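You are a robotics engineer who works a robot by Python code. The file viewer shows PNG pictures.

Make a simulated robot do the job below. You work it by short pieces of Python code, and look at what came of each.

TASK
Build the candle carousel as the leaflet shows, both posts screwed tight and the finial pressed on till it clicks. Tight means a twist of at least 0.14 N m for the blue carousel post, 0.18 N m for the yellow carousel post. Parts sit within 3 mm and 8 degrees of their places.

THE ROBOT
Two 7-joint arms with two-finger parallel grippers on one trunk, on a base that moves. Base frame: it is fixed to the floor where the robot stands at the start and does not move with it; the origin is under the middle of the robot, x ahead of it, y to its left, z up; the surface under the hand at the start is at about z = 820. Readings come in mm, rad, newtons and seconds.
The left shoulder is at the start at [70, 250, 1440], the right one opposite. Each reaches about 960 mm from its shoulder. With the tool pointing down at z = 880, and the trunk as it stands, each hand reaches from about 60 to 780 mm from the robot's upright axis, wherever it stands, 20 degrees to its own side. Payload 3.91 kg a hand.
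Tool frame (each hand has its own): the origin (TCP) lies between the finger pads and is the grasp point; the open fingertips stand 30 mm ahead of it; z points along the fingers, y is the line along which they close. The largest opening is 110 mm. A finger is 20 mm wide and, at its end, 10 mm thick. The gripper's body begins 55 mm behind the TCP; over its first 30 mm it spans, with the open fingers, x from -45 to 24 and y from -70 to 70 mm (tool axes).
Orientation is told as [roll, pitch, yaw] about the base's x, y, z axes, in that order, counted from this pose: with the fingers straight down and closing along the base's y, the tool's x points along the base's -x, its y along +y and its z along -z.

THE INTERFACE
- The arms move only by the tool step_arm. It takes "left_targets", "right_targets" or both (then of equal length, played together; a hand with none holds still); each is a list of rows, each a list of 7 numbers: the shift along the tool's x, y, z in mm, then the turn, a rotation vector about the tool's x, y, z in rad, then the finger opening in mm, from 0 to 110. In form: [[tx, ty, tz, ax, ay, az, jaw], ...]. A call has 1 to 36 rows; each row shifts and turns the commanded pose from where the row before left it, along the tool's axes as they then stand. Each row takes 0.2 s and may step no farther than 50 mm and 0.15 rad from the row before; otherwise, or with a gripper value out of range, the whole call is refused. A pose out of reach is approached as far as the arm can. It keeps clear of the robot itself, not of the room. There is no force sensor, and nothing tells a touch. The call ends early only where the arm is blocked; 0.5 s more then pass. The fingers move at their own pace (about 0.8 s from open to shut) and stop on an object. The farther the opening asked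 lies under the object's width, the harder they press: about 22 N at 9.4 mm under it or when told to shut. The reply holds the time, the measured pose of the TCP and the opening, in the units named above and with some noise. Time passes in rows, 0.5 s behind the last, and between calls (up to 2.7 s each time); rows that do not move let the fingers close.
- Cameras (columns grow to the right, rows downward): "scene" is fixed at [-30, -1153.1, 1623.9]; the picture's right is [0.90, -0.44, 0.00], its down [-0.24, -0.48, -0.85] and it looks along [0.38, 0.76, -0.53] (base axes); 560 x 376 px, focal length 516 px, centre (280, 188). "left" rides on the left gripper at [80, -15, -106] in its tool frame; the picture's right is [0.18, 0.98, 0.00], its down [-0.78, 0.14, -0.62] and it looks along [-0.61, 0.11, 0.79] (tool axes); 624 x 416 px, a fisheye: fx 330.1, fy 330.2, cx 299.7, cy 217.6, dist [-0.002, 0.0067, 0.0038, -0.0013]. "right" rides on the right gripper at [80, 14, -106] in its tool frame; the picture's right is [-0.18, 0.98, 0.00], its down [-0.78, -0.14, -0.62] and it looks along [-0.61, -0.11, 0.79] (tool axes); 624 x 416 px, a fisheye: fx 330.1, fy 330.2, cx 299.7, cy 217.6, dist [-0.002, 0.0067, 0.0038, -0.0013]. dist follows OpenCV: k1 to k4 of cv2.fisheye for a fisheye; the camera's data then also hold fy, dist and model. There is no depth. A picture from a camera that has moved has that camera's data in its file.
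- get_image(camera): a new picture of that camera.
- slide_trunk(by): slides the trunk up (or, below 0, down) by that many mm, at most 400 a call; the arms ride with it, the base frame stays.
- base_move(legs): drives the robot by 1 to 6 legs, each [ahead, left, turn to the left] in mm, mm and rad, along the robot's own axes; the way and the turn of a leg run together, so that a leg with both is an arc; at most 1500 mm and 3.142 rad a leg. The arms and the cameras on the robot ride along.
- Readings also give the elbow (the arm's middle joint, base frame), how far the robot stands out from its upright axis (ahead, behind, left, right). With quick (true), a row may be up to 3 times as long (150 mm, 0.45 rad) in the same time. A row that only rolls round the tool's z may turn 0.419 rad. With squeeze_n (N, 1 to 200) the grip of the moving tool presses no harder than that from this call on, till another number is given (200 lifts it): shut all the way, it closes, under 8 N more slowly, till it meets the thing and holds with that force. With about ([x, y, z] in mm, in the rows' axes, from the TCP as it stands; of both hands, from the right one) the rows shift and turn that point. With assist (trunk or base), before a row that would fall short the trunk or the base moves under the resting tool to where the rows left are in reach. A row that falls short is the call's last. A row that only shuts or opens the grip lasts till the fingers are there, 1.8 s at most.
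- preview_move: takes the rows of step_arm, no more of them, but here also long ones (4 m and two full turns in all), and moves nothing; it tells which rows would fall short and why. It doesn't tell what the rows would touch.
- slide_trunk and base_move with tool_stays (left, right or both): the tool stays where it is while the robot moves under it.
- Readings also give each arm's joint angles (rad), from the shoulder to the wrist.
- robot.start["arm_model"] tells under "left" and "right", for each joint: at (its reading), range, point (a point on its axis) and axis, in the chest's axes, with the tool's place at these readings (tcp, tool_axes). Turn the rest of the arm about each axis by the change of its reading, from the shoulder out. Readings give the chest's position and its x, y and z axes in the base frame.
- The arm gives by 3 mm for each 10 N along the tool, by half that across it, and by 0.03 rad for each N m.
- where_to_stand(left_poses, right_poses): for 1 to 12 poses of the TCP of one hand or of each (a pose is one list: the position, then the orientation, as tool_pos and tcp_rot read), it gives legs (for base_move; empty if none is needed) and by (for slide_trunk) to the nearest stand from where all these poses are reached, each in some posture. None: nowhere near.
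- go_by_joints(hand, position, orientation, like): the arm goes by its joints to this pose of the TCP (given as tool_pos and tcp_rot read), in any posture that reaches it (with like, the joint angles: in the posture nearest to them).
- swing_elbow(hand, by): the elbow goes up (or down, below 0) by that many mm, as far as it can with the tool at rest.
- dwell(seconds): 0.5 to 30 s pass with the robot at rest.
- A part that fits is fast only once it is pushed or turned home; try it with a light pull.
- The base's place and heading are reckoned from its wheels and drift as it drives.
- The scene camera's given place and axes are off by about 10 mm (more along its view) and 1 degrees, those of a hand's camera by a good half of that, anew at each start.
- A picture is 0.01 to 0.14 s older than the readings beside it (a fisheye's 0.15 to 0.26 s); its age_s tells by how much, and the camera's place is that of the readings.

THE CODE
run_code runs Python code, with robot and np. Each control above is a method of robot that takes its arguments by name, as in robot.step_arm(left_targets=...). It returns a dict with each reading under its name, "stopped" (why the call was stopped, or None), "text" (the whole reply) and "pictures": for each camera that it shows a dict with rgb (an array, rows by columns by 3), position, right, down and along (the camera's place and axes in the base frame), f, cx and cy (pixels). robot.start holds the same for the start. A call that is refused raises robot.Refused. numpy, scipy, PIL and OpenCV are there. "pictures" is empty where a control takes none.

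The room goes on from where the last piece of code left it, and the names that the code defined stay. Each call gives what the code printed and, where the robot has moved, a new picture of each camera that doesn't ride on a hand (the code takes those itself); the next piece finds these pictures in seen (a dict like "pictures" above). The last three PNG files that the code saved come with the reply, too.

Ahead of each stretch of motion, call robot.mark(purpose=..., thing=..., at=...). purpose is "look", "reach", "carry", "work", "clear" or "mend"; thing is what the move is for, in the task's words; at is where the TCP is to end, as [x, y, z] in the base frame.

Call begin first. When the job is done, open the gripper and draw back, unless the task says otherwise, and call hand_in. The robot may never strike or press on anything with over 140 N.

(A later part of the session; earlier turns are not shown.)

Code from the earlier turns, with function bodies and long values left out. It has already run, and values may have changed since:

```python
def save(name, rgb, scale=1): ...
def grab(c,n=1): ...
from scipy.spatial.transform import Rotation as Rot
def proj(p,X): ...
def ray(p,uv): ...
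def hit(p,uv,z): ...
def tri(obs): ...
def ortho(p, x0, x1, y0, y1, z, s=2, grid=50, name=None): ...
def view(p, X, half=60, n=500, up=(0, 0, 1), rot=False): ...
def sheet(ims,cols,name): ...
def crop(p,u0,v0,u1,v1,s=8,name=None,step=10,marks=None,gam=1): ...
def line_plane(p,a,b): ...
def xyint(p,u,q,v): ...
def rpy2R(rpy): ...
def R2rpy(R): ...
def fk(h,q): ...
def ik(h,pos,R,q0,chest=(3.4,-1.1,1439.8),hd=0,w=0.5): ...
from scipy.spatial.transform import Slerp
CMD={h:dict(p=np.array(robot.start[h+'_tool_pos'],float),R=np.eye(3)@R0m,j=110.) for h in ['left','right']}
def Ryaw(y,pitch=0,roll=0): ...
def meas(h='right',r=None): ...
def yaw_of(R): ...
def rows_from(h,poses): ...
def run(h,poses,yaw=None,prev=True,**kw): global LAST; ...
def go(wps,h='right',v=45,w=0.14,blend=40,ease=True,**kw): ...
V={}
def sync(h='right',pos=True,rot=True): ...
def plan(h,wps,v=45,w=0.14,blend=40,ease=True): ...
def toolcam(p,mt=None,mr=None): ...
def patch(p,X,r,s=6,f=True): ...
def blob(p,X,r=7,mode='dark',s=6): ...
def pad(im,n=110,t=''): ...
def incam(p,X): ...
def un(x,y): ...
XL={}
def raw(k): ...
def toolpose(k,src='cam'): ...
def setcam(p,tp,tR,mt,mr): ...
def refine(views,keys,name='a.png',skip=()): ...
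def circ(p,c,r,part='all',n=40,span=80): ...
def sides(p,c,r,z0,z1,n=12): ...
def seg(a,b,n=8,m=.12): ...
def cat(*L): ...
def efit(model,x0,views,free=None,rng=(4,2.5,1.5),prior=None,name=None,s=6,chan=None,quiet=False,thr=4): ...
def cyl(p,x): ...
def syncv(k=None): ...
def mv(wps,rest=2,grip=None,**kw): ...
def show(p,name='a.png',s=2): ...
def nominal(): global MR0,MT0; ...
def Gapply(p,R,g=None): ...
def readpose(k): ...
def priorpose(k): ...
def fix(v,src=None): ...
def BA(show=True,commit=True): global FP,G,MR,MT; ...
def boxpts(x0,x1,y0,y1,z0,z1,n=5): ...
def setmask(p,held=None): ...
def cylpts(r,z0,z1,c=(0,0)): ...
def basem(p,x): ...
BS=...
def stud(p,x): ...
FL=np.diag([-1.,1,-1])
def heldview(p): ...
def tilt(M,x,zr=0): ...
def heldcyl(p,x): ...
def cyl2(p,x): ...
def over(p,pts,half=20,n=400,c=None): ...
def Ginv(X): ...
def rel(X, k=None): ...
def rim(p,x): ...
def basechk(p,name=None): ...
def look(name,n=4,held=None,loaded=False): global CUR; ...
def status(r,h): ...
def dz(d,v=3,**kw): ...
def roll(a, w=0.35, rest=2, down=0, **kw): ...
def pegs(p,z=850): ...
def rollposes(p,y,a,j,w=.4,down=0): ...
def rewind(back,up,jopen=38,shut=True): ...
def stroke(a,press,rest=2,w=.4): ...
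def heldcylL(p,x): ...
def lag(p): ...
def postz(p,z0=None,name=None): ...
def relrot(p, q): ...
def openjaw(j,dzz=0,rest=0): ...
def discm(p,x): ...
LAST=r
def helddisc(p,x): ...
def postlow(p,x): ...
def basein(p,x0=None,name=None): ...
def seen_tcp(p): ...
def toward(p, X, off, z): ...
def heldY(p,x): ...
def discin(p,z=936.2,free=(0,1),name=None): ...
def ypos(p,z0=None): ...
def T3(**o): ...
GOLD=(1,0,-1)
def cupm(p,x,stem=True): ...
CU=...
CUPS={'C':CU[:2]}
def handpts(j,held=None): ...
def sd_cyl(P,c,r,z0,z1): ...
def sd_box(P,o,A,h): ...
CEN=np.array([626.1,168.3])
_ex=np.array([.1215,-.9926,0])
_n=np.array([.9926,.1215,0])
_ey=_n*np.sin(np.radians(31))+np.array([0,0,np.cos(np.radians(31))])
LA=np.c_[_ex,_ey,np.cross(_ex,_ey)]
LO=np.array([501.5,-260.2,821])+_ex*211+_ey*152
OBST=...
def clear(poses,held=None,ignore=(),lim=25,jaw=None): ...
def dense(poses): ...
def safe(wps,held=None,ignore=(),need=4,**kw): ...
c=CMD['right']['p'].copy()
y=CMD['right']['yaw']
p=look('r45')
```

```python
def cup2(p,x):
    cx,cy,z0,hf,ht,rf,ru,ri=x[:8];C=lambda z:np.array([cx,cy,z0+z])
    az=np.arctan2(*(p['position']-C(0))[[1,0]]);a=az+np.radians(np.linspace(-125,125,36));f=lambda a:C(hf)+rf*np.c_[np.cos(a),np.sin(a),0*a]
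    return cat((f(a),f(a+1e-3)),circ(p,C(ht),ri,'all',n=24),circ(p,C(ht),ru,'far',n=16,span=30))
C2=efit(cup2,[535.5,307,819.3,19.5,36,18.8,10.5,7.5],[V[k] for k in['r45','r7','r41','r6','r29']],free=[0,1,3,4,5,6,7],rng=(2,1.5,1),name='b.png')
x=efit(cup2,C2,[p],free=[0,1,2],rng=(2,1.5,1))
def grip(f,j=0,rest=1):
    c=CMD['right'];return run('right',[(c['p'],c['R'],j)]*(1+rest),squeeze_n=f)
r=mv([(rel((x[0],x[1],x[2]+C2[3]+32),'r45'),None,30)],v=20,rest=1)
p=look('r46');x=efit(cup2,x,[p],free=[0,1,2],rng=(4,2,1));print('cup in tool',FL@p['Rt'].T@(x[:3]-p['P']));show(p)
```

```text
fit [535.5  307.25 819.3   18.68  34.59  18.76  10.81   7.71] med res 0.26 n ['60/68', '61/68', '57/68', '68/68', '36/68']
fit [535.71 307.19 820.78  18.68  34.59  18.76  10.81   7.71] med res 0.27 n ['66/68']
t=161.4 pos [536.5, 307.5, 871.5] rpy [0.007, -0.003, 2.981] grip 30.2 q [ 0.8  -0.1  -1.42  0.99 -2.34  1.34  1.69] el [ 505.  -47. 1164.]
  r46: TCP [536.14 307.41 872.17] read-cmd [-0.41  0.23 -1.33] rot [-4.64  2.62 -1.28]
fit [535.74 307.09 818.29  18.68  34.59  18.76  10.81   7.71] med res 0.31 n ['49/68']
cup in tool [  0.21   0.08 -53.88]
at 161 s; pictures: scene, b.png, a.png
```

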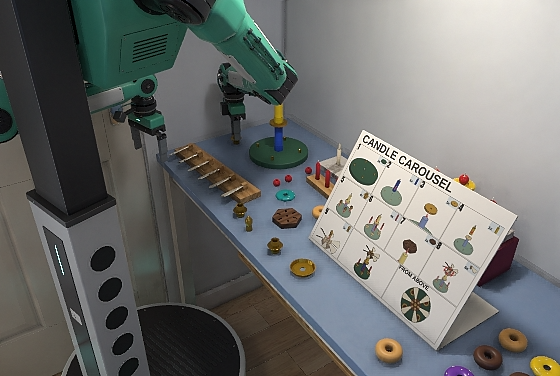

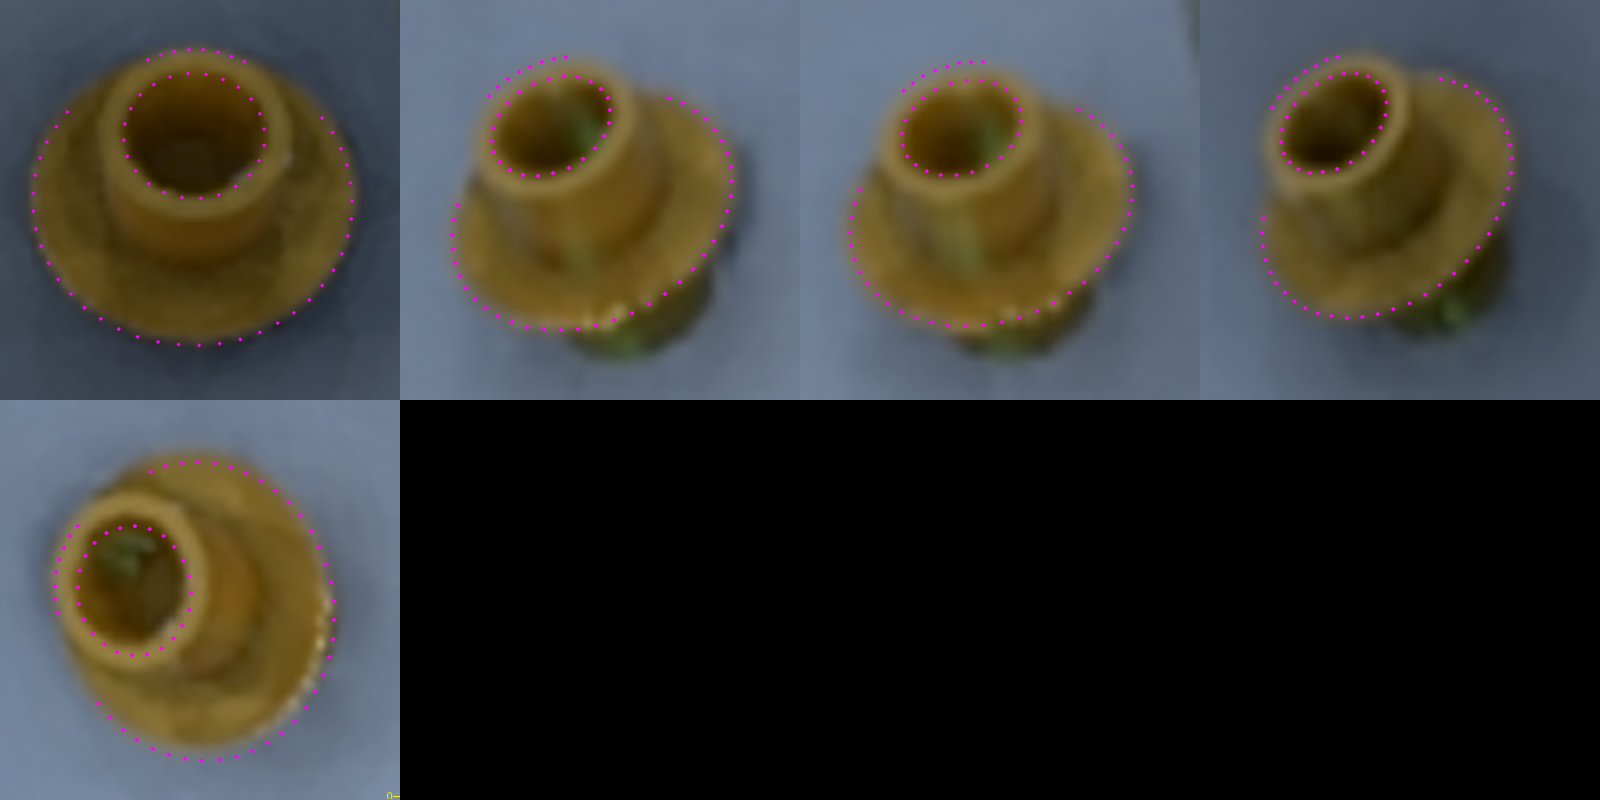

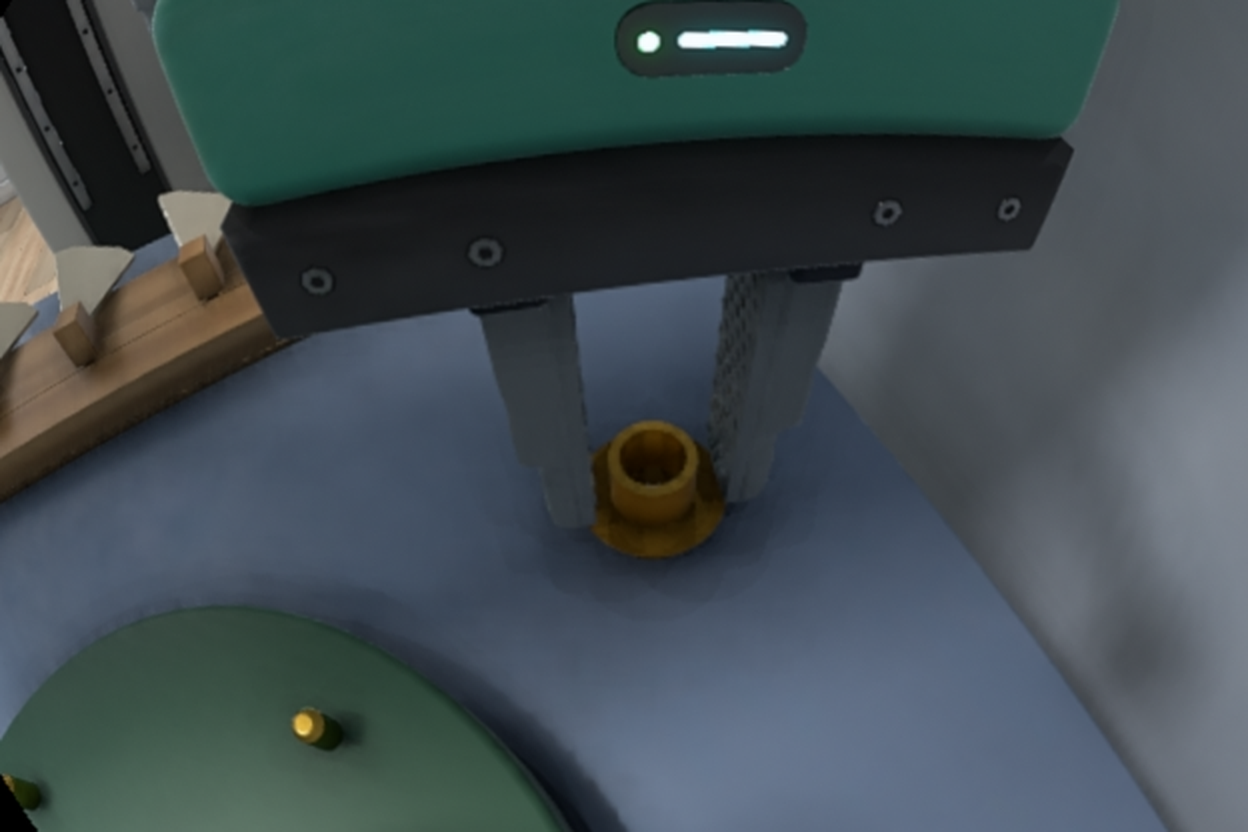

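```python
q=grab('right',4)
A=cup2(p,x)[0]
sheet([over(p,A,45,700),over(dict(p,rgb=q['rgb']),A[:1],45,700,c=A.mean(0))],2,'a.png')
```

```text
at 161 s; pictures: a.png
```

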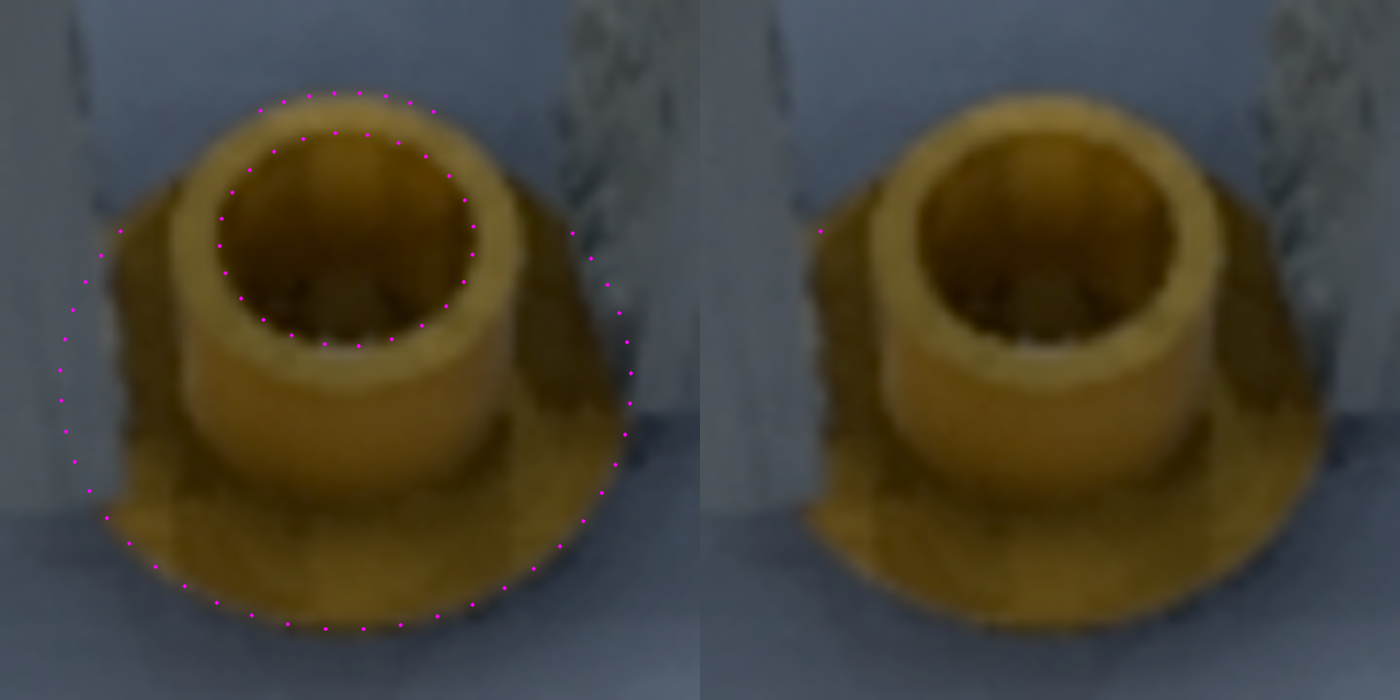

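```python
r=mv([(CMD['right']['p']+[0,0,-1.5],None,None)],rest=0,ease=False)
r=grip(10)
p=look('r47');x47=efit(cup2,x,[p],free=[0,1,2],rng=(3,2,1));print('cup in tool',FL@p['Rt'].T@(x47[:3]-p['P']))
def armpts(r=None,h='right'):
    r=r or LAST;A=np.array(r['chest axes']).T;o=np.array(r['chest position'])
    t,R,pts,axs=fk(h,r[h+'_joint angles']);return pts@A.T+o,axs@A.T,A@t+o
S=grab('scene',4);pts,axs,t=armpts();print(pts,t)
i1=crop(S,190,0,330,150,7,marks=proj(S,np.r_[pts,t[None],[[*CEN,1038]],np.linspace(pts[3],pts[5],8)]),gam=.7)
lf=grab('left',2)
save('a.png',i1);save('b.png',crop(S,95,60,185,165,9,gam=.7,marks=proj(S,np.r_[armpts(h='left')[0],armpts(h='left')[2][None]])))
print('mm/px',np.linalg.norm(pts[5]-S['position'])/516,np.linalg.norm(armpts(h='left')[0][5]-S['position'])/516)
```

```text
t=161.7 pos [536.5, 307.5, 871.6] rpy [0.007, -0.003, 2.981] grip 30.2 q [ 0.8  -0.1  -1.42  0.99 -2.34  1.34  1.69] el [ 505.  -47. 1164.]
t=162.9 pos [536.5, 307.4, 871.0] rpy [0.005, -0.003, 2.981] grip 20.3 q [ 0.8  -0.09 -1.42  0.99 -2.34  1.33  1.69] el [ 505.  -47. 1164.]
  r47: TCP [536.17 307.38 871.17] read-cmd [-0.34  0.18 -0.32] rot [-2.76  2.29 -1.31]
fit [534.77 307.64 817.28  18.68  34.59  18.76  10.81   7.71] med res 0.26 n ['43/68']
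cup in tool [  1.29  -0.25 -53.89]
[[ 234.06 -142.18 1439.96]
 [ 263.64 -211.76 1440.1 ]
 [ 337.88 -168.07 1356.6 ]
 [ 504.14  -47.65 1165.13]
 [ 523.68   63.18 1123.15]
 [ 534.78  307.08 1062.69]
 [ 534.88  306.85 1007.69]] [535.02 306.21 872.69]
mm/px 3.2231541108425694 2.8401342418864406
at 163 s; pictures: scene, a.png, b.png
```

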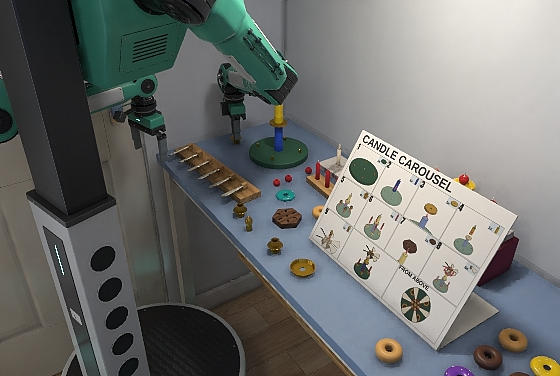

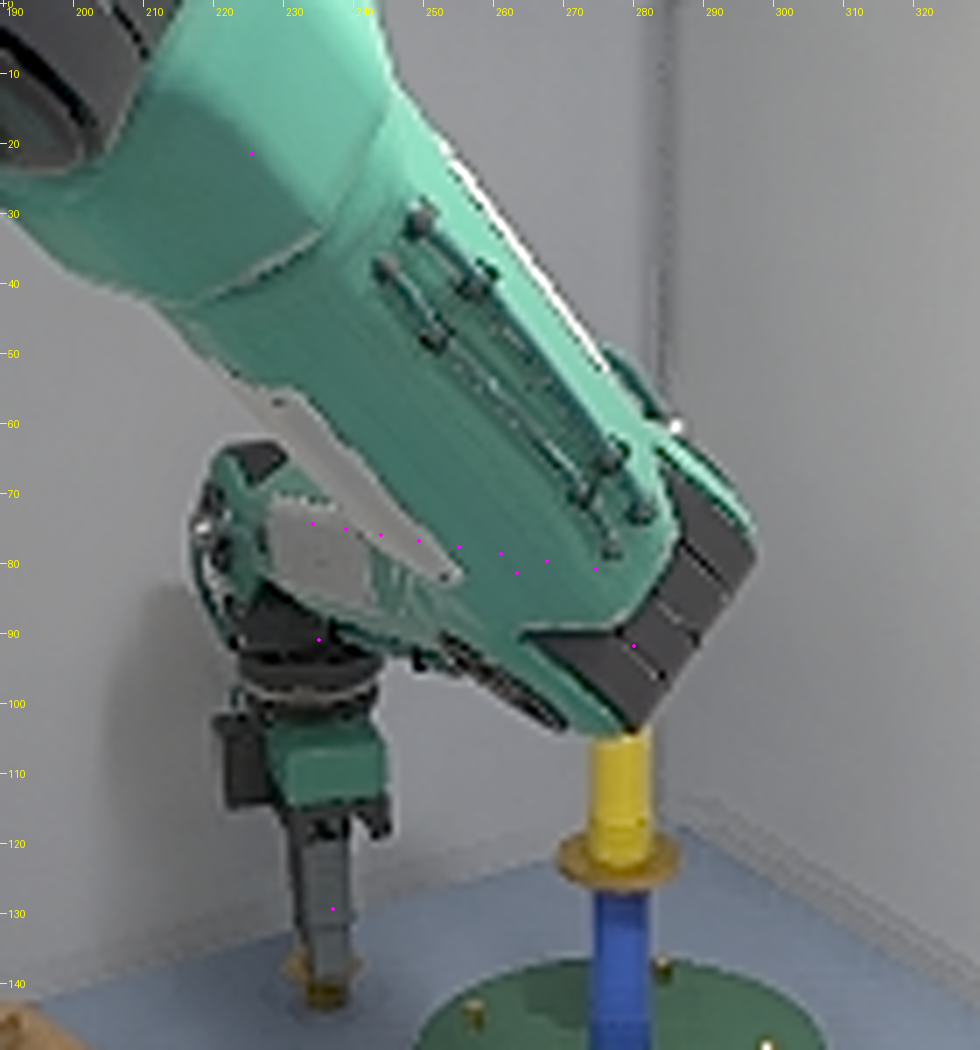

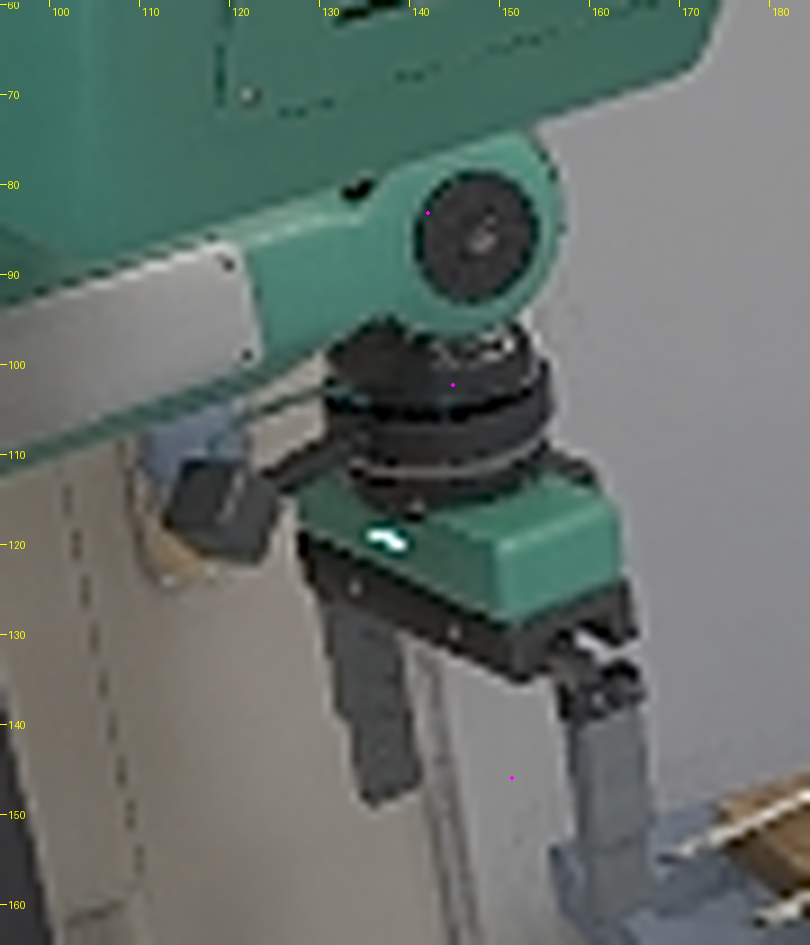

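```python
def rim(p,x):
    c=np.array(x[:3]);R=x[3];a=np.linspace(0,2*np.pi,160,endpoint=False);u=np.c_[np.cos(a),np.sin(a),0*a];u2=np.c_[np.cos(a+1e-3),np.sin(a+1e-3),0*a]
    d=p['position']-c;s=(u[:,:2]@d[:2]-R)/d[2]
    z=np.where(s>0,-17.0,0)[:,None]*np.array([0,0,1]);return c+R*u+z,c+R*u2+z
def heldcup(p,zb,name=None):
    x=efit(cup2,[0,0,zb,*C2[3:]],[heldview(p)],free=[0,1],rng=(3,2,1),name=name,quiet=True);return x[:3]
def forearm(dzz=0):
    pts,_,_=armpts();P=np.linspace(pts[3],pts[5],30)+np.outer(np.linspace(.5,1,30),[0,0,dzz]);rad=np.linspace(55,36,30)
    print('  forearm clearance',{k:round(float((OBST[k](P)-rad).min())) for k in OBST if (OBST[k](P)-rad).min()<70})
PEG={k:XL[k][:2].copy() for k in['p1','p2','p3','p4']}
YAWP={'p1':.84,'p2':-.75,'p3':-2.3,'p4':-3.86}
zb=819.3-(V['r46']['P'][2]-1.5+V['r47']['P'][2])/2;print(zb,heldcup(p,zb))
HC=np.r_[cylpts(19,32,34),cylpts(11,17,52)]
robot.mark(purpose='carry',thing='candle cup',at=[*PEG['p3'],891])
c=CMD['right']['p'].copy()
r=safe([(c+[0,0,75],-3.2,None),(Ginv((660,280,955)),-2.35,None),(Ginv((*PEG['p3'],942)),-2.3,None)],held=HC,blend=45)
forearm(-50)
p=look('r48',held=HC);show(p)
OFF=heldcup(p,zb,'b.png');b=basein(p,name='c.png');print('held',OFF,'base',b)
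```

```text
-51.61999015699473 [  0.15   0.13 -51.62]
  clearances {'post': 9.4, 'pin': 20.4}
t=165.5 pos [671.9, 217.5, 940.2] rpy [0.004, -0.005, -2.302] grip 20.3 q [ 1.    0.19 -1.48  1.16 -2.08  1.34  0.57] el [ 596. -134. 1229.]
  forearm clearance {'post': 49, 'pin': 27}
  r48: TCP [671.1  218.3  941.14] read-cmd [-1.76 -1.08 -1.72] rot [-4.72 -0.34  0.08]
held [  0.38   0.01 -51.62] base [626.68 169.66 837.27]
at 166 s; pictures: scene, a.png, b.png, c.png
```

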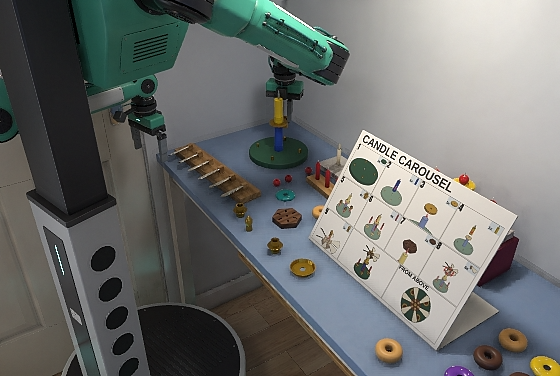

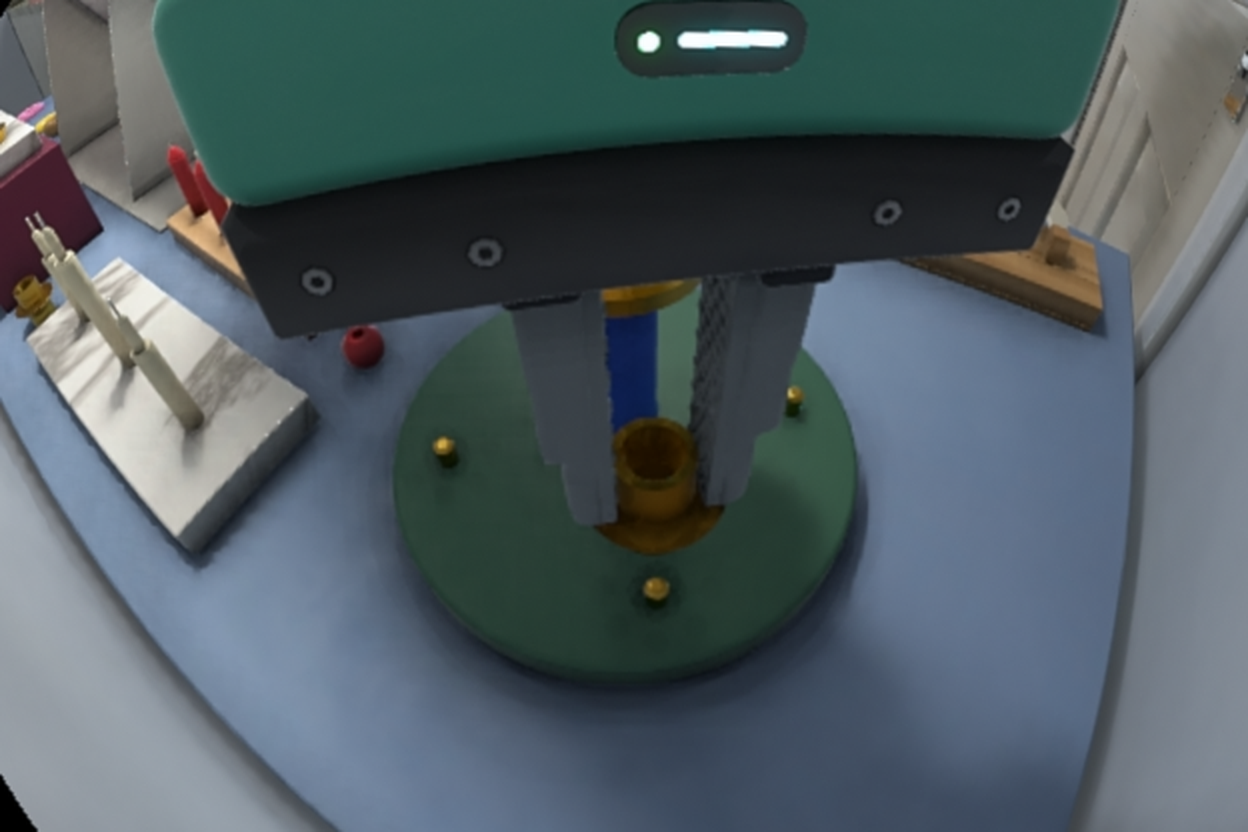

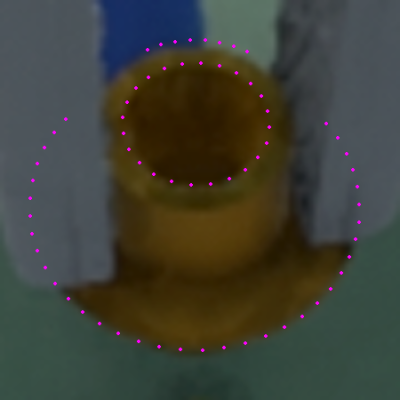

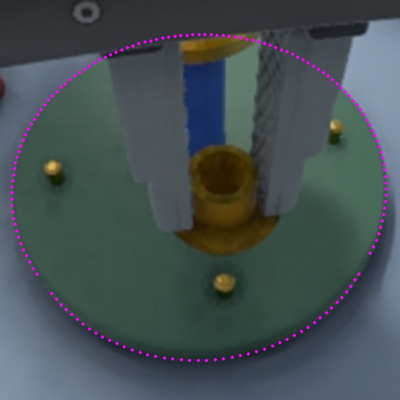

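```python
ZP=850.3
def pegsin(p,ks=('p1','p2','p3','p4'),z=ZP,guess=None):
    o={};ims=[]
    for k in ks:
        X=np.r_[PEG[k] if guess is None else guess[k],z];uv=proj(p,X)
        if incam(p,X) and not p['mask'][max(0,int(uv[1])-3):int(uv[1])+4,max(0,int(uv[0])-3):int(uv[0])+4].any():
            u,im=blob(p,X,10,'gold')
            if u is not None:
                u,im=blob(p,hit(p,u,z),9,'gold')
                if u is not None: o[k]=hit(p,u,z)[:2];ims.append(pad(im,120,k))
    pegsin.ims=ims;return o
def base2(p,dz_=0): return efit(rim,[*CEN,838.7+dz_,BS[3]],[p],free=[0,1],rng=(4,2.5,1.5),chan=(0,-1,1),quiet=True)[:2]
OFF=np.array([.2,.05,zb])
ph=pegsin(p,('p2','p3','p4'));bh=base2(p);print(ph,bh,{k:ph[k]-PEG[k] for k in ph});i0=pegsin.ims
r=safe([(toward(p,ph['p3'],OFF,906),None,None)],held=HC,v=18)
p=look('r49',held=HC);pl=pegsin(p,('p2','p4'));bl=base2(p);print({k:pl[k]-ph[k] for k in pl},'base',bl-bh)
print('cup',p['P']+p['Rt']@FL@OFF,'peg',ph['p3']+bl-bh);show(p);sheet(i0+pegsin.ims,6,'b.png');forearm()
```

```text
{'p3': array([673.67, 221.36]), 'p4': array([678.14, 123.27])} [626.53 169.66] {'p3': array([1.68, 2.53]), 'p4': array([-0.63,  1.34])}
  clearances {'post': 9.6, 'pin': 20.7, 'disc': 24.9}
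t=166.8 pos [674.4, 221.3, 908.0] rpy [0.004, -0.005, -2.3] grip 20.3 q [ 0.97  0.14 -1.49  1.05 -2.09  1.28  0.53] el [ 584. -121. 1218.]
  r49: TCP [674.54 221.69 907.21] read-cmd [-0.22 -1.24  0.72] rot [-4.44  0.57  2.13]
{'p4': array([-0.18, -0.28])} base [-0.15 -0.29]
cup [674.37 221.25 855.6 ] peg [673.52 221.07]
  forearm clearance {'post': 65, 'pin': 42}
at 167 s; pictures: scene, a.png, b.png
```

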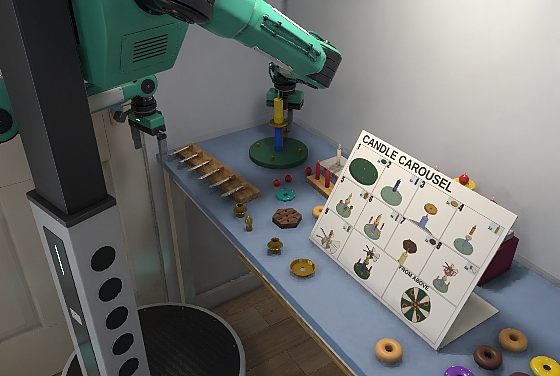

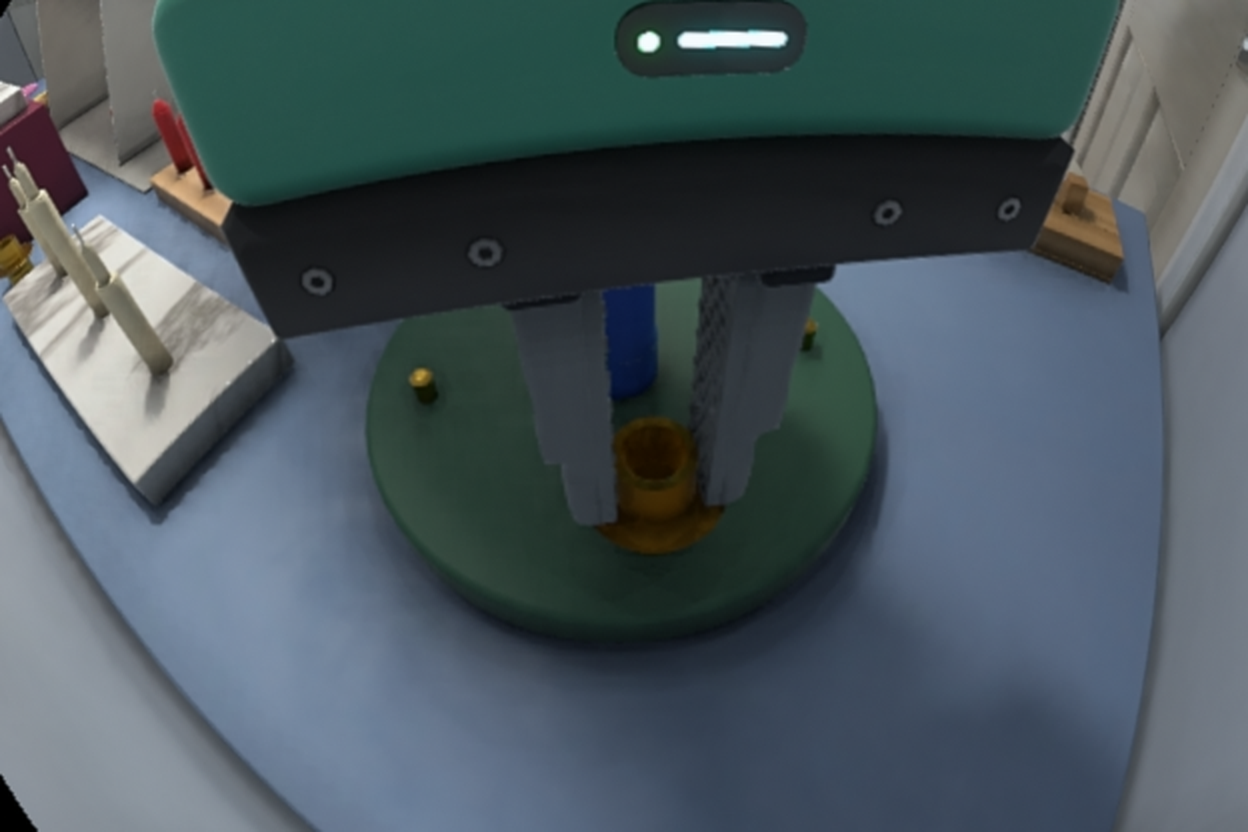

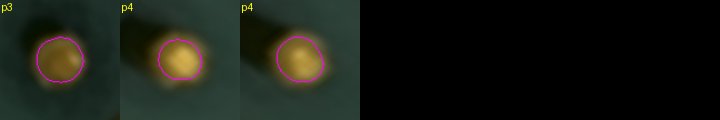

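```python
def zlag(p,p0):
    # height change of the hand seen by the base's rim, against the commanded one
    a=p0['P']-basein(p0);b=p['P']-basein(p);d=b-a-(p['cmd'][0]-p0['cmd'][0]);print('  moved minus commanded',d,'TCP over base',round(b[2],2));return d
tp=ph['p3']+bl-bh
r=mv([(toward(p,tp,OFF,905),None,None),(toward(p,tp,OFF,898),None,None)],v=2.5,ease=False,blend=.5,rest=1)
q=look('r50',held=HC,loaded=True);d=zlag(q,p);print(heldcup(q,zb))
if d[2]<1.5:
    r=dz(-9,v=3,rest=1)
    q=look('r51',held=HC,loaded=True);d=zlag(q,p);print(heldcup(q,zb,'b.png'))
show(q)
```

```text
t=168.4 pos [672.8, 222.1, 897.4] rpy [0.003, -0.005, -2.302] grip 20.3 q [ 0.96  0.13 -1.5   1.03 -2.1   1.26  0.52] el [ 582. -117. 1214.]
  r50: TCP [672.45 221.46 896.9 ] read-cmd [-1.35 -0.66 -0.74] rot [-5.53  0.15 -0.24]
  moved minus commanded [-0.6   0.72 -0.72] TCP over base 59.58
[  0.35   0.05 -51.62]
t=169.3 pos [672.8, 221.7, 891.7] rpy [0.004, -0.003, -2.301] grip 20.2 q [ 0.96  0.13 -1.5   1.   -2.1   1.25  0.51] el [ 578. -112. 1210.]
  r51: TCP [673.17 221.34 891.36] read-cmd [-0.61 -0.77  2.72] rot [-4.1  -1.4   0.71]
  moved minus commanded [-0.29  1.07  2.64] TCP over base 53.94
[  0.36   0.18 -51.62]
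at 169 s; pictures: scene, b.png, a.png
```

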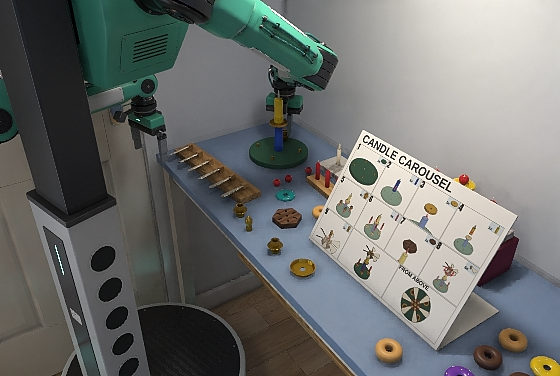

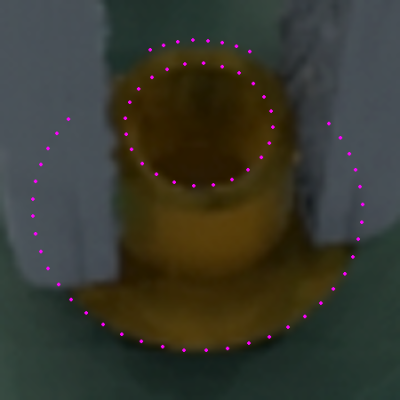

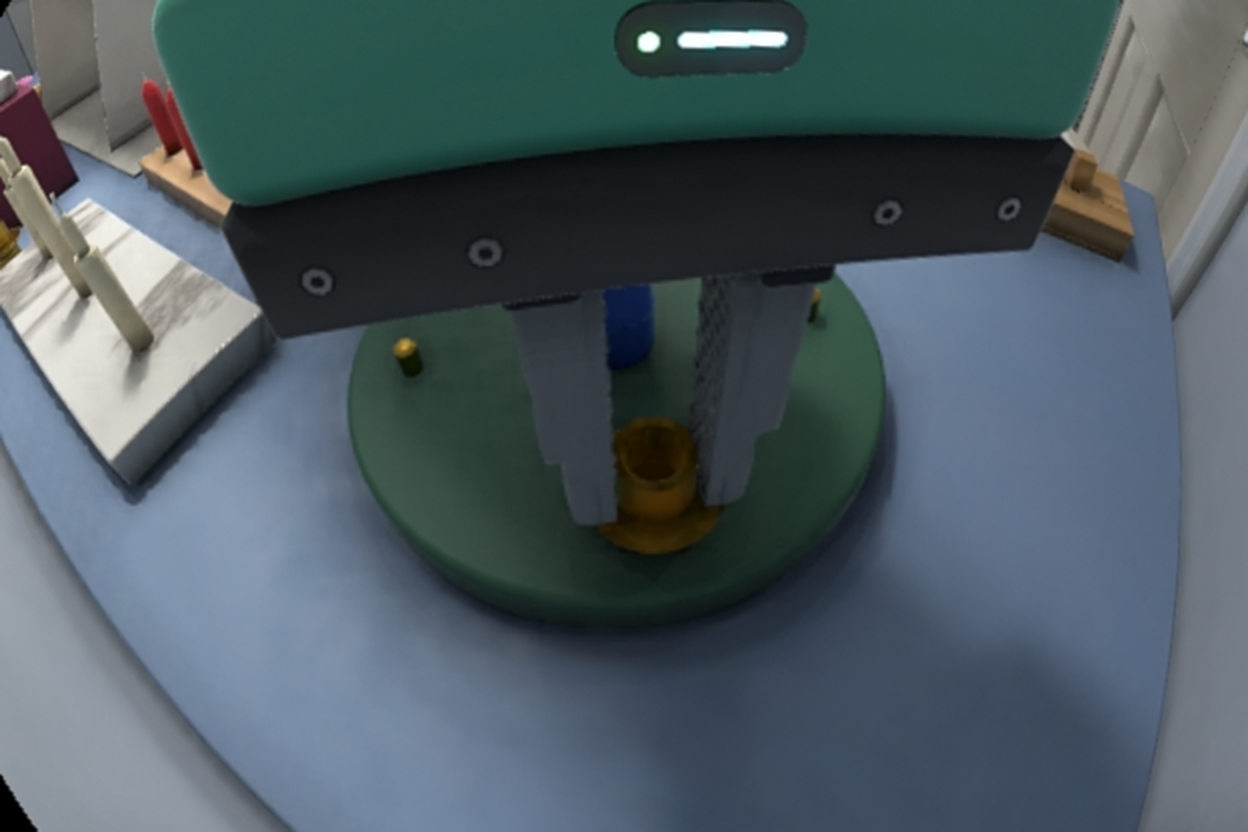

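```python
robot.mark(purpose='work',thing='candle cup',at=[*PEG['p3'],891])
r=dz(-4,v=2,rest=1)
q2=look('r52',held=HC,loaded=True);d=zlag(q2,q);print(heldcup(q2,zb))
print(efit(cup2,[0.3,0,zb,*C2[3:]],[heldview(q2)],free=[1,2],rng=(4,2,1),name='b.png',quiet=True)[:3])
```

```text
t=170.4 pos [673.6, 222.4, 889.0] rpy [0.003, -0.006, -2.297] grip 19.8 q [ 0.95  0.12 -1.5   0.99 -2.1   1.25  0.5 ] el [ 576. -110. 1209.]
  r52: TCP [672.76 222.44 888.81] read-cmd [-1.02  0.34  4.17] rot [-5.22  0.53  3.64]
  moved minus commanded [0.08 0.19 1.62] TCP over base 51.56
[ -0.21   1.53 -51.62]
[  0.3    0.64 -47.91]
at 170 s; pictures: scene, b.png
```

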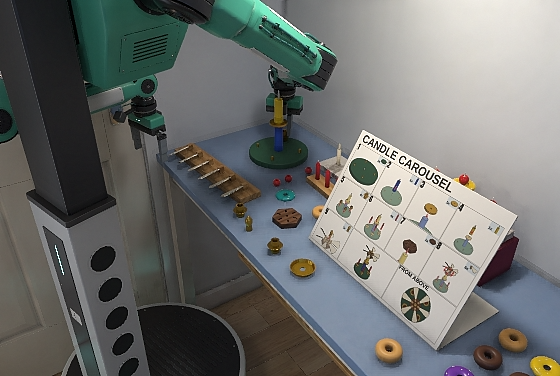

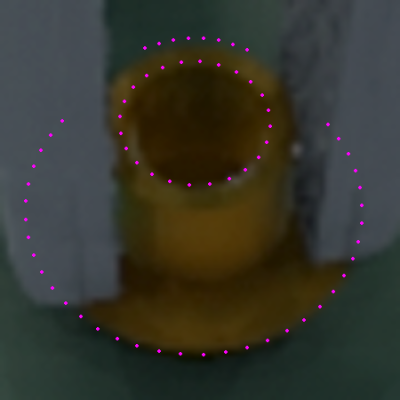

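```python
def release(j,up=0):
    c=CMD['right'];p=c['p']+[0,0,up]
    return run('right',([(p,c['R'],c['j'])] if up else [])+[(p,c['R'],j)],squeeze_n=200)
robot.mark(purpose='clear',thing='candle cup',at=[*PEG['p3'],1000])
release(32,up=3)
robot.mark(purpose='reach',thing='candle cup',at=[*CUPS['D'],871])
c=CMD['right']['p'].copy()
r=safe([(c+[6,6,115],-2.3,34),((745,150,1020),-1.7,36),((785,-90,1010),-0.6,36),(Ginv((*CUPS['D'],985)),-0.3,36)],blend=40)
forearm();forearm(-115)
p=look('r53');show(p)
```

```text
t=171.3 pos [674.3, 223.0, 889.0] rpy [0.001, -0.006, -2.297] grip 31.8 q [ 0.95  0.12 -1.5   0.99 -2.1   1.25  0.5 ] el [ 576. -110. 1212.]
  clearances {'post': 13.4, 'pin': 24.5, 'disc': 13.1, 'backwall': -7.3}
Traceback (most recent call last):
  File "code73", line 9, in <module>
    r=safe([(c+[6,6,115],-2.3,34),((745,150,1020),-1.7,36),((785,-90,1010),-0.6,36),(Ginv((*CUPS['D'],985)),-0.3,36)],blend=40)
  File "code65", line 44, in safe
    if cl and min(cl.values())<need: raise RuntimeError('too close')
                                     ^^^^^^^^^^^^^^^^^^^^^^^^^^^^^^^
RuntimeError: too close
at 171 s; pictures: scene
```

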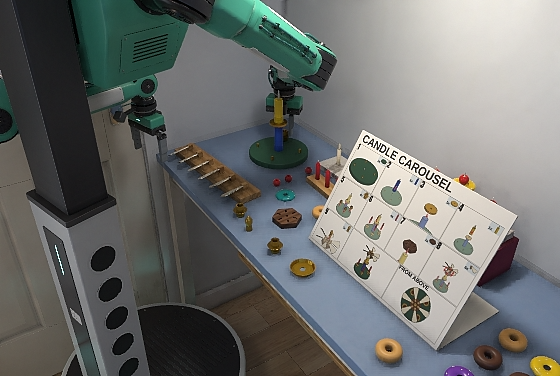

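```python
r=safe([(c+[4,4,125],-2.3,34),((705,140,1025),-1.7,36),((745,-80,1010),-0.6,36),(Ginv((*CUPS['D'],985)),-0.3,36)],blend=35)
forearm();forearm(-115)
p=look('r53');show(p)
```

```text
clearances {'post': 13.2, 'pin': 24.3, 'disc': 13.0, 'backwall': 16.5}
t=176.5 pos [801.5, -240.0, 984.1] rpy [-0.001, -0.005, -0.299] grip 35.7 q [ 1.06  1.11 -1.57  1.48 -1.78  1.1  -2.01] el [ 561. -466. 1349.]
  forearm clearance {'backwall': 34}
  forearm clearance {'leaflet': 30, 'backwall': 34}
  r53: TCP [ 799.47 -239.17  984.33] read-cmd [ 1.12 -1.11 -1.35] rot [-0.63 -5.04  3.04]
at 176 s; pictures: scene, a.png
```

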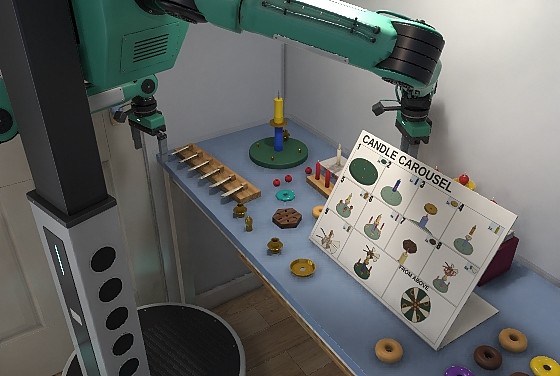

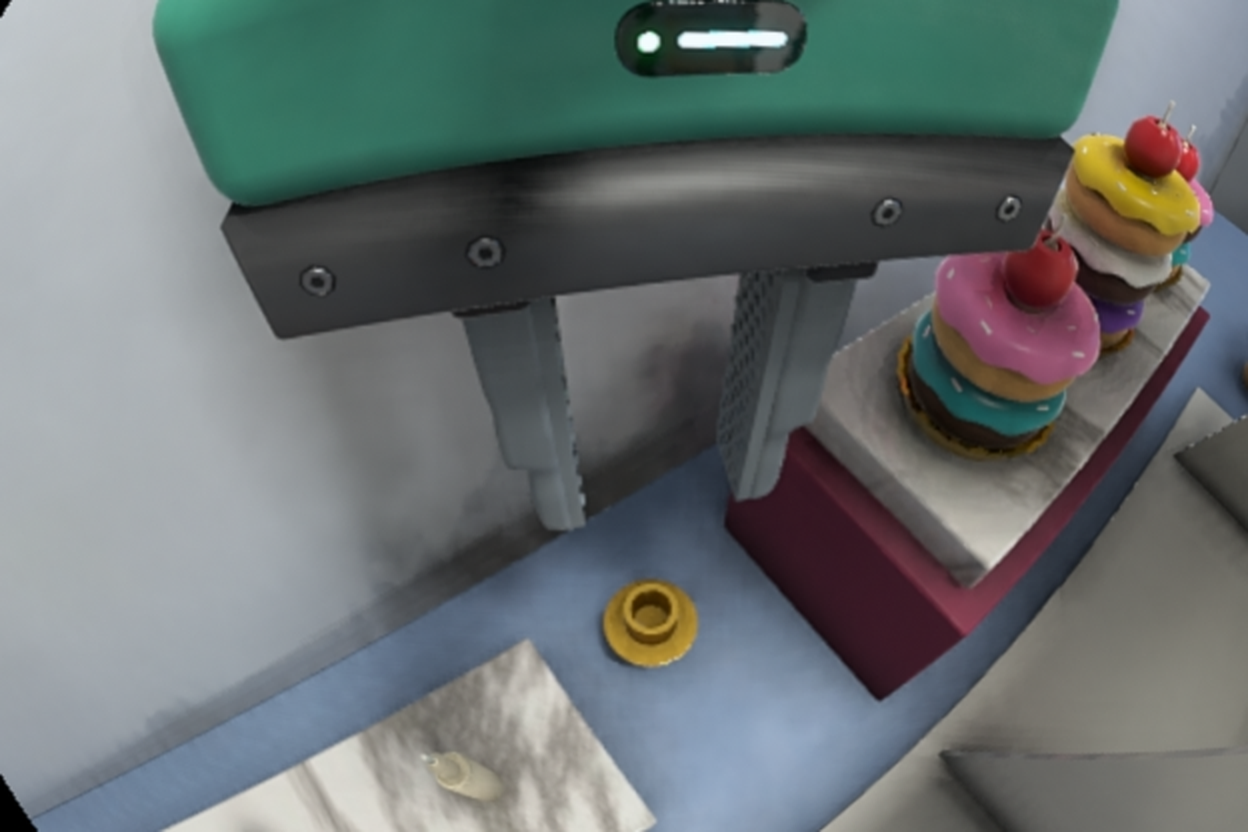

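```python
print('marble FL top',*T3(r53=(988,571),r1=(1206,372),r30=(1171,309)))
print('marble BL top',*T3(r30=(1117,188),r1=(1161,281),r31=(1180,47)))
print('box FL top',*T3(r53=(964,636),r30=(1153,335)))
print('wc3 tip',*T3(r53=(421,756),r48=(28,217)),*T3(r53=(421,756),r48=(38,213)),[hit(p,un(421,756),z) for z in(900,910,920)],hit(p,un(482,785),842))
print('stack base',hit(p,un(980,385),930),'top',hit(p,un(1020,315),975))
x=efit(cup2,[*CUPS['D'],819.3,*C2[3:]],[p],free=[0,1],rng=(5,2,1),name='b.png')
print(clear(dense(plan('right',[(rel((x[0],x[1],870.5)),None,30)])[0]),lim=40))
```

```text
marble FL top [ 738.58 -319.73  921.15] [[4.4, -2.1], [0.4, -0.3], [-3.6, 0.5]]
marble BL top [ 819.13 -304.77  929.31] [[0.3, -0.6], [-0.1, 0.3], [-0.2, 0.2]]
box FL top [ 726.83 -307.6   910.96] [[1.1, -0.5], [-0.8, -0.0]]
wc3 tip [ 767.59 -154.78  920.07] [[-1.3, -3.0], [1.3, -0.6]] [ 764.39 -154.61  919.09] [[-3.8, -8.8], [3.8, -1.6]] [array([ 774.5 , -149.78,  900.  ]), array([ 771.95, -152.23,  910.  ]), array([ 769.4 , -154.69,  920.  ])] [ 769.9  -153.31  842.  ]
stack base [ 790.59 -366.61  930.  ] top [ 785.24 -354.33  975.  ]
fit [ 802.57 -240.86  819.3    18.68   34.59   18.76   10.81    7.71] med res 0.12 n ['68/68']
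{'backwall': 13.8, 'box': -8.7, 'stack': 31.2, 'wc3': 30.7}
at 176 s; pictures: b.png
```

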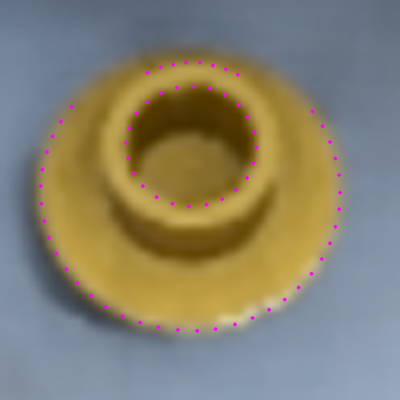

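```python
sheet([np.rot90(crop(V['r24'],440,200,624,384,4,step=20,gam=.8),0),np.rot90(crop(V['r30'],440,232,624,416,4,step=20,gam=.8),0)],2,'a.png')
sheet([crop(V['r53'],90,100,250,260,4,step=20,gam=.8),crop(V['r30'],0,200,160,360,4,step=20,gam=.8)],2,'b.png')
def vline(L):
    A=[];b=[]
    for k,uv in L:
        q=V[k];d=ray(q,uv)[:2];n=np.array([-d[1],d[0]])/np.linalg.norm(d);A.append(n);b.append(n@q['position'][:2])
    s=np.linalg.lstsq(np.array(A),np.array(b),rcond=None)[0];return s,(np.array(A)@s-b).round(1)
print(vline([('r24',un(200,235)),('r24',un(280,375)),('r30',un(50,100)),('r30',un(110,210)),('r0',(610,250)),('r31',un(45,70)),('r1',un(150,150))]))
```

```text
(array([779.24, 456.46]), array([  4.8,   6.7,   2. ,   5.6,   6.1,   7.5, -32.5]))
at 176 s; pictures: a.png, b.png
```

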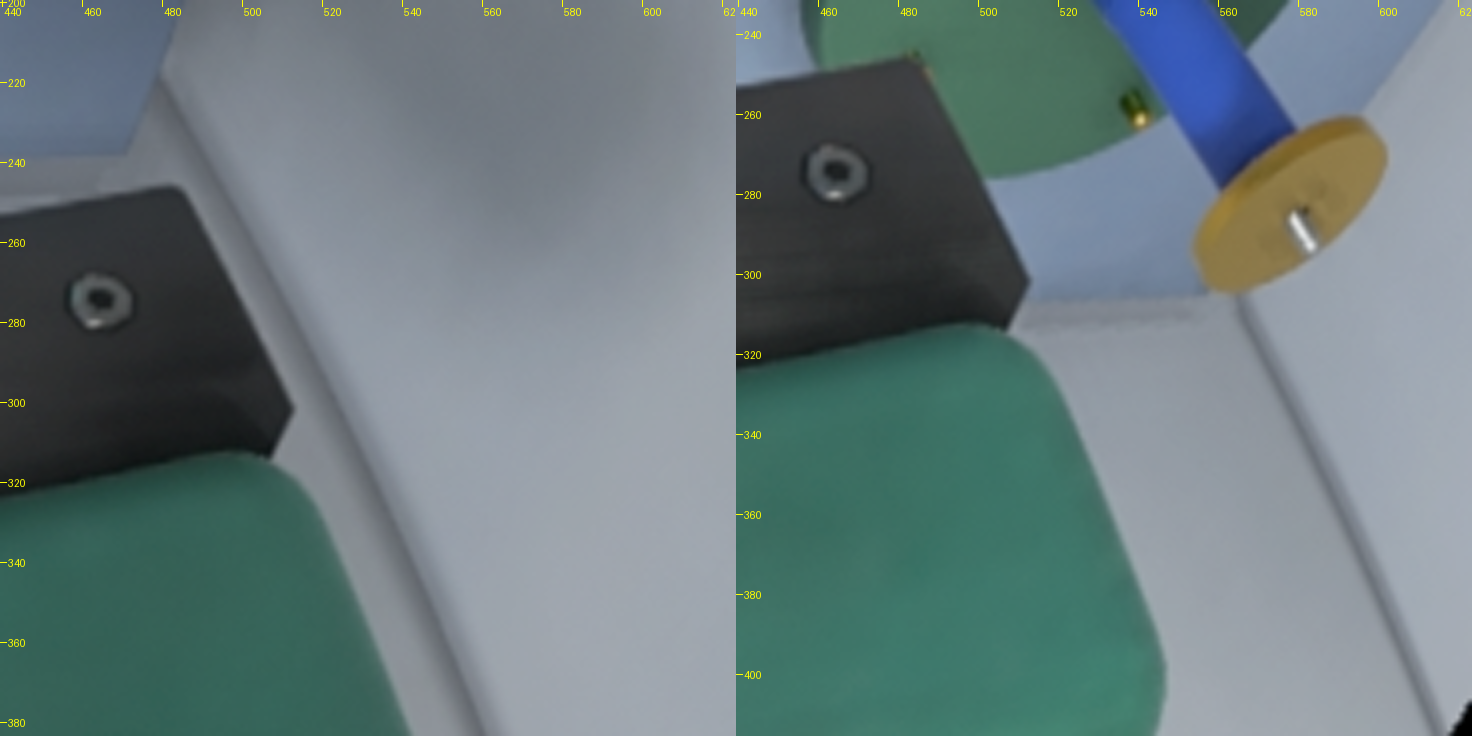

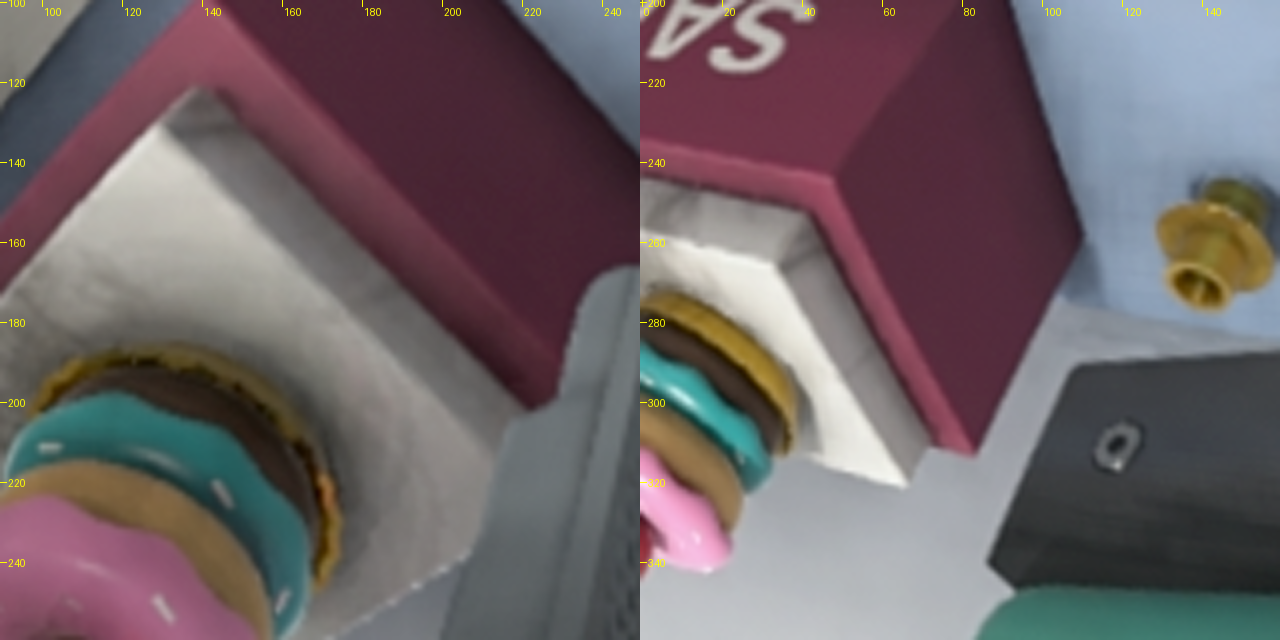

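```python
print(vline([('r24',(481,222)),('r24',(523,300)),('r24',(561,381)),('r30',(567,311)),('r30',(589,356)),('r30',(613,411)),('r0',(610,250)),('r31',un(45,70)),('r29',un(240,310)),('r53',(0,0))][:-1]))
print(vline([('r24',(523,300)),('r30',(589,356))]))
print('marble FL top',*tri([(V['r53'],(129.5,130.5)),(V['r30'],(34,265.5))]))
print('marble BL top',hit(V['r30'],(66,320.5),926),hit(V['r53'],(210,233),926),'edge pts',hit(V['r53'],(170,172),926),hit(V['r53'],(205,205),926))
print('dish edge',[hit(V['r53'],uv,934) for uv in[(173,225),(160,196),(140,186)]],'pink',hit(V['r53'],(155,262),968),hit(V['r53'],(145,240),968))
print('table back edge',[hit(V['r53'],un(*xy),819.3) for xy in[(600,513),(400,628),(100,790)]])
```

```text
(array([792.8, 464.2]), array([-0.2,  0.9, -0.9, -0.4,  1. ,  0.9,  0.5, -1.4, -0.2]))
(array([793.78, 464.04]), array([-0., -0.]))
marble FL top [ 738.33 -318.18  926.28] [array([ 2. , -0.9]), array([-1.4,  0. ])]
marble BL top [ 825.03 -307.08  926.  ] [ 827.4  -323.24  926.  ] edge pts [ 774.55 -315.7   926.  ] [ 806.23 -311.1   926.  ]
dish edge [array([ 804.8 , -336.33,  934.  ]), array([ 782.25, -328.  ,  934.  ]), array([ 769.48, -335.09,  934.  ])] pink [ 804.37 -338.2   968.  ] [ 788.18 -330.53  968.  ]
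table back edge [array([ 867.41, -248.47,  819.3 ]), array([ 853.6 , -141.17,  819.3 ]), array([828.17,  43.06, 819.3 ])]
at 176 s; pictures: none, as the robot has not moved
```

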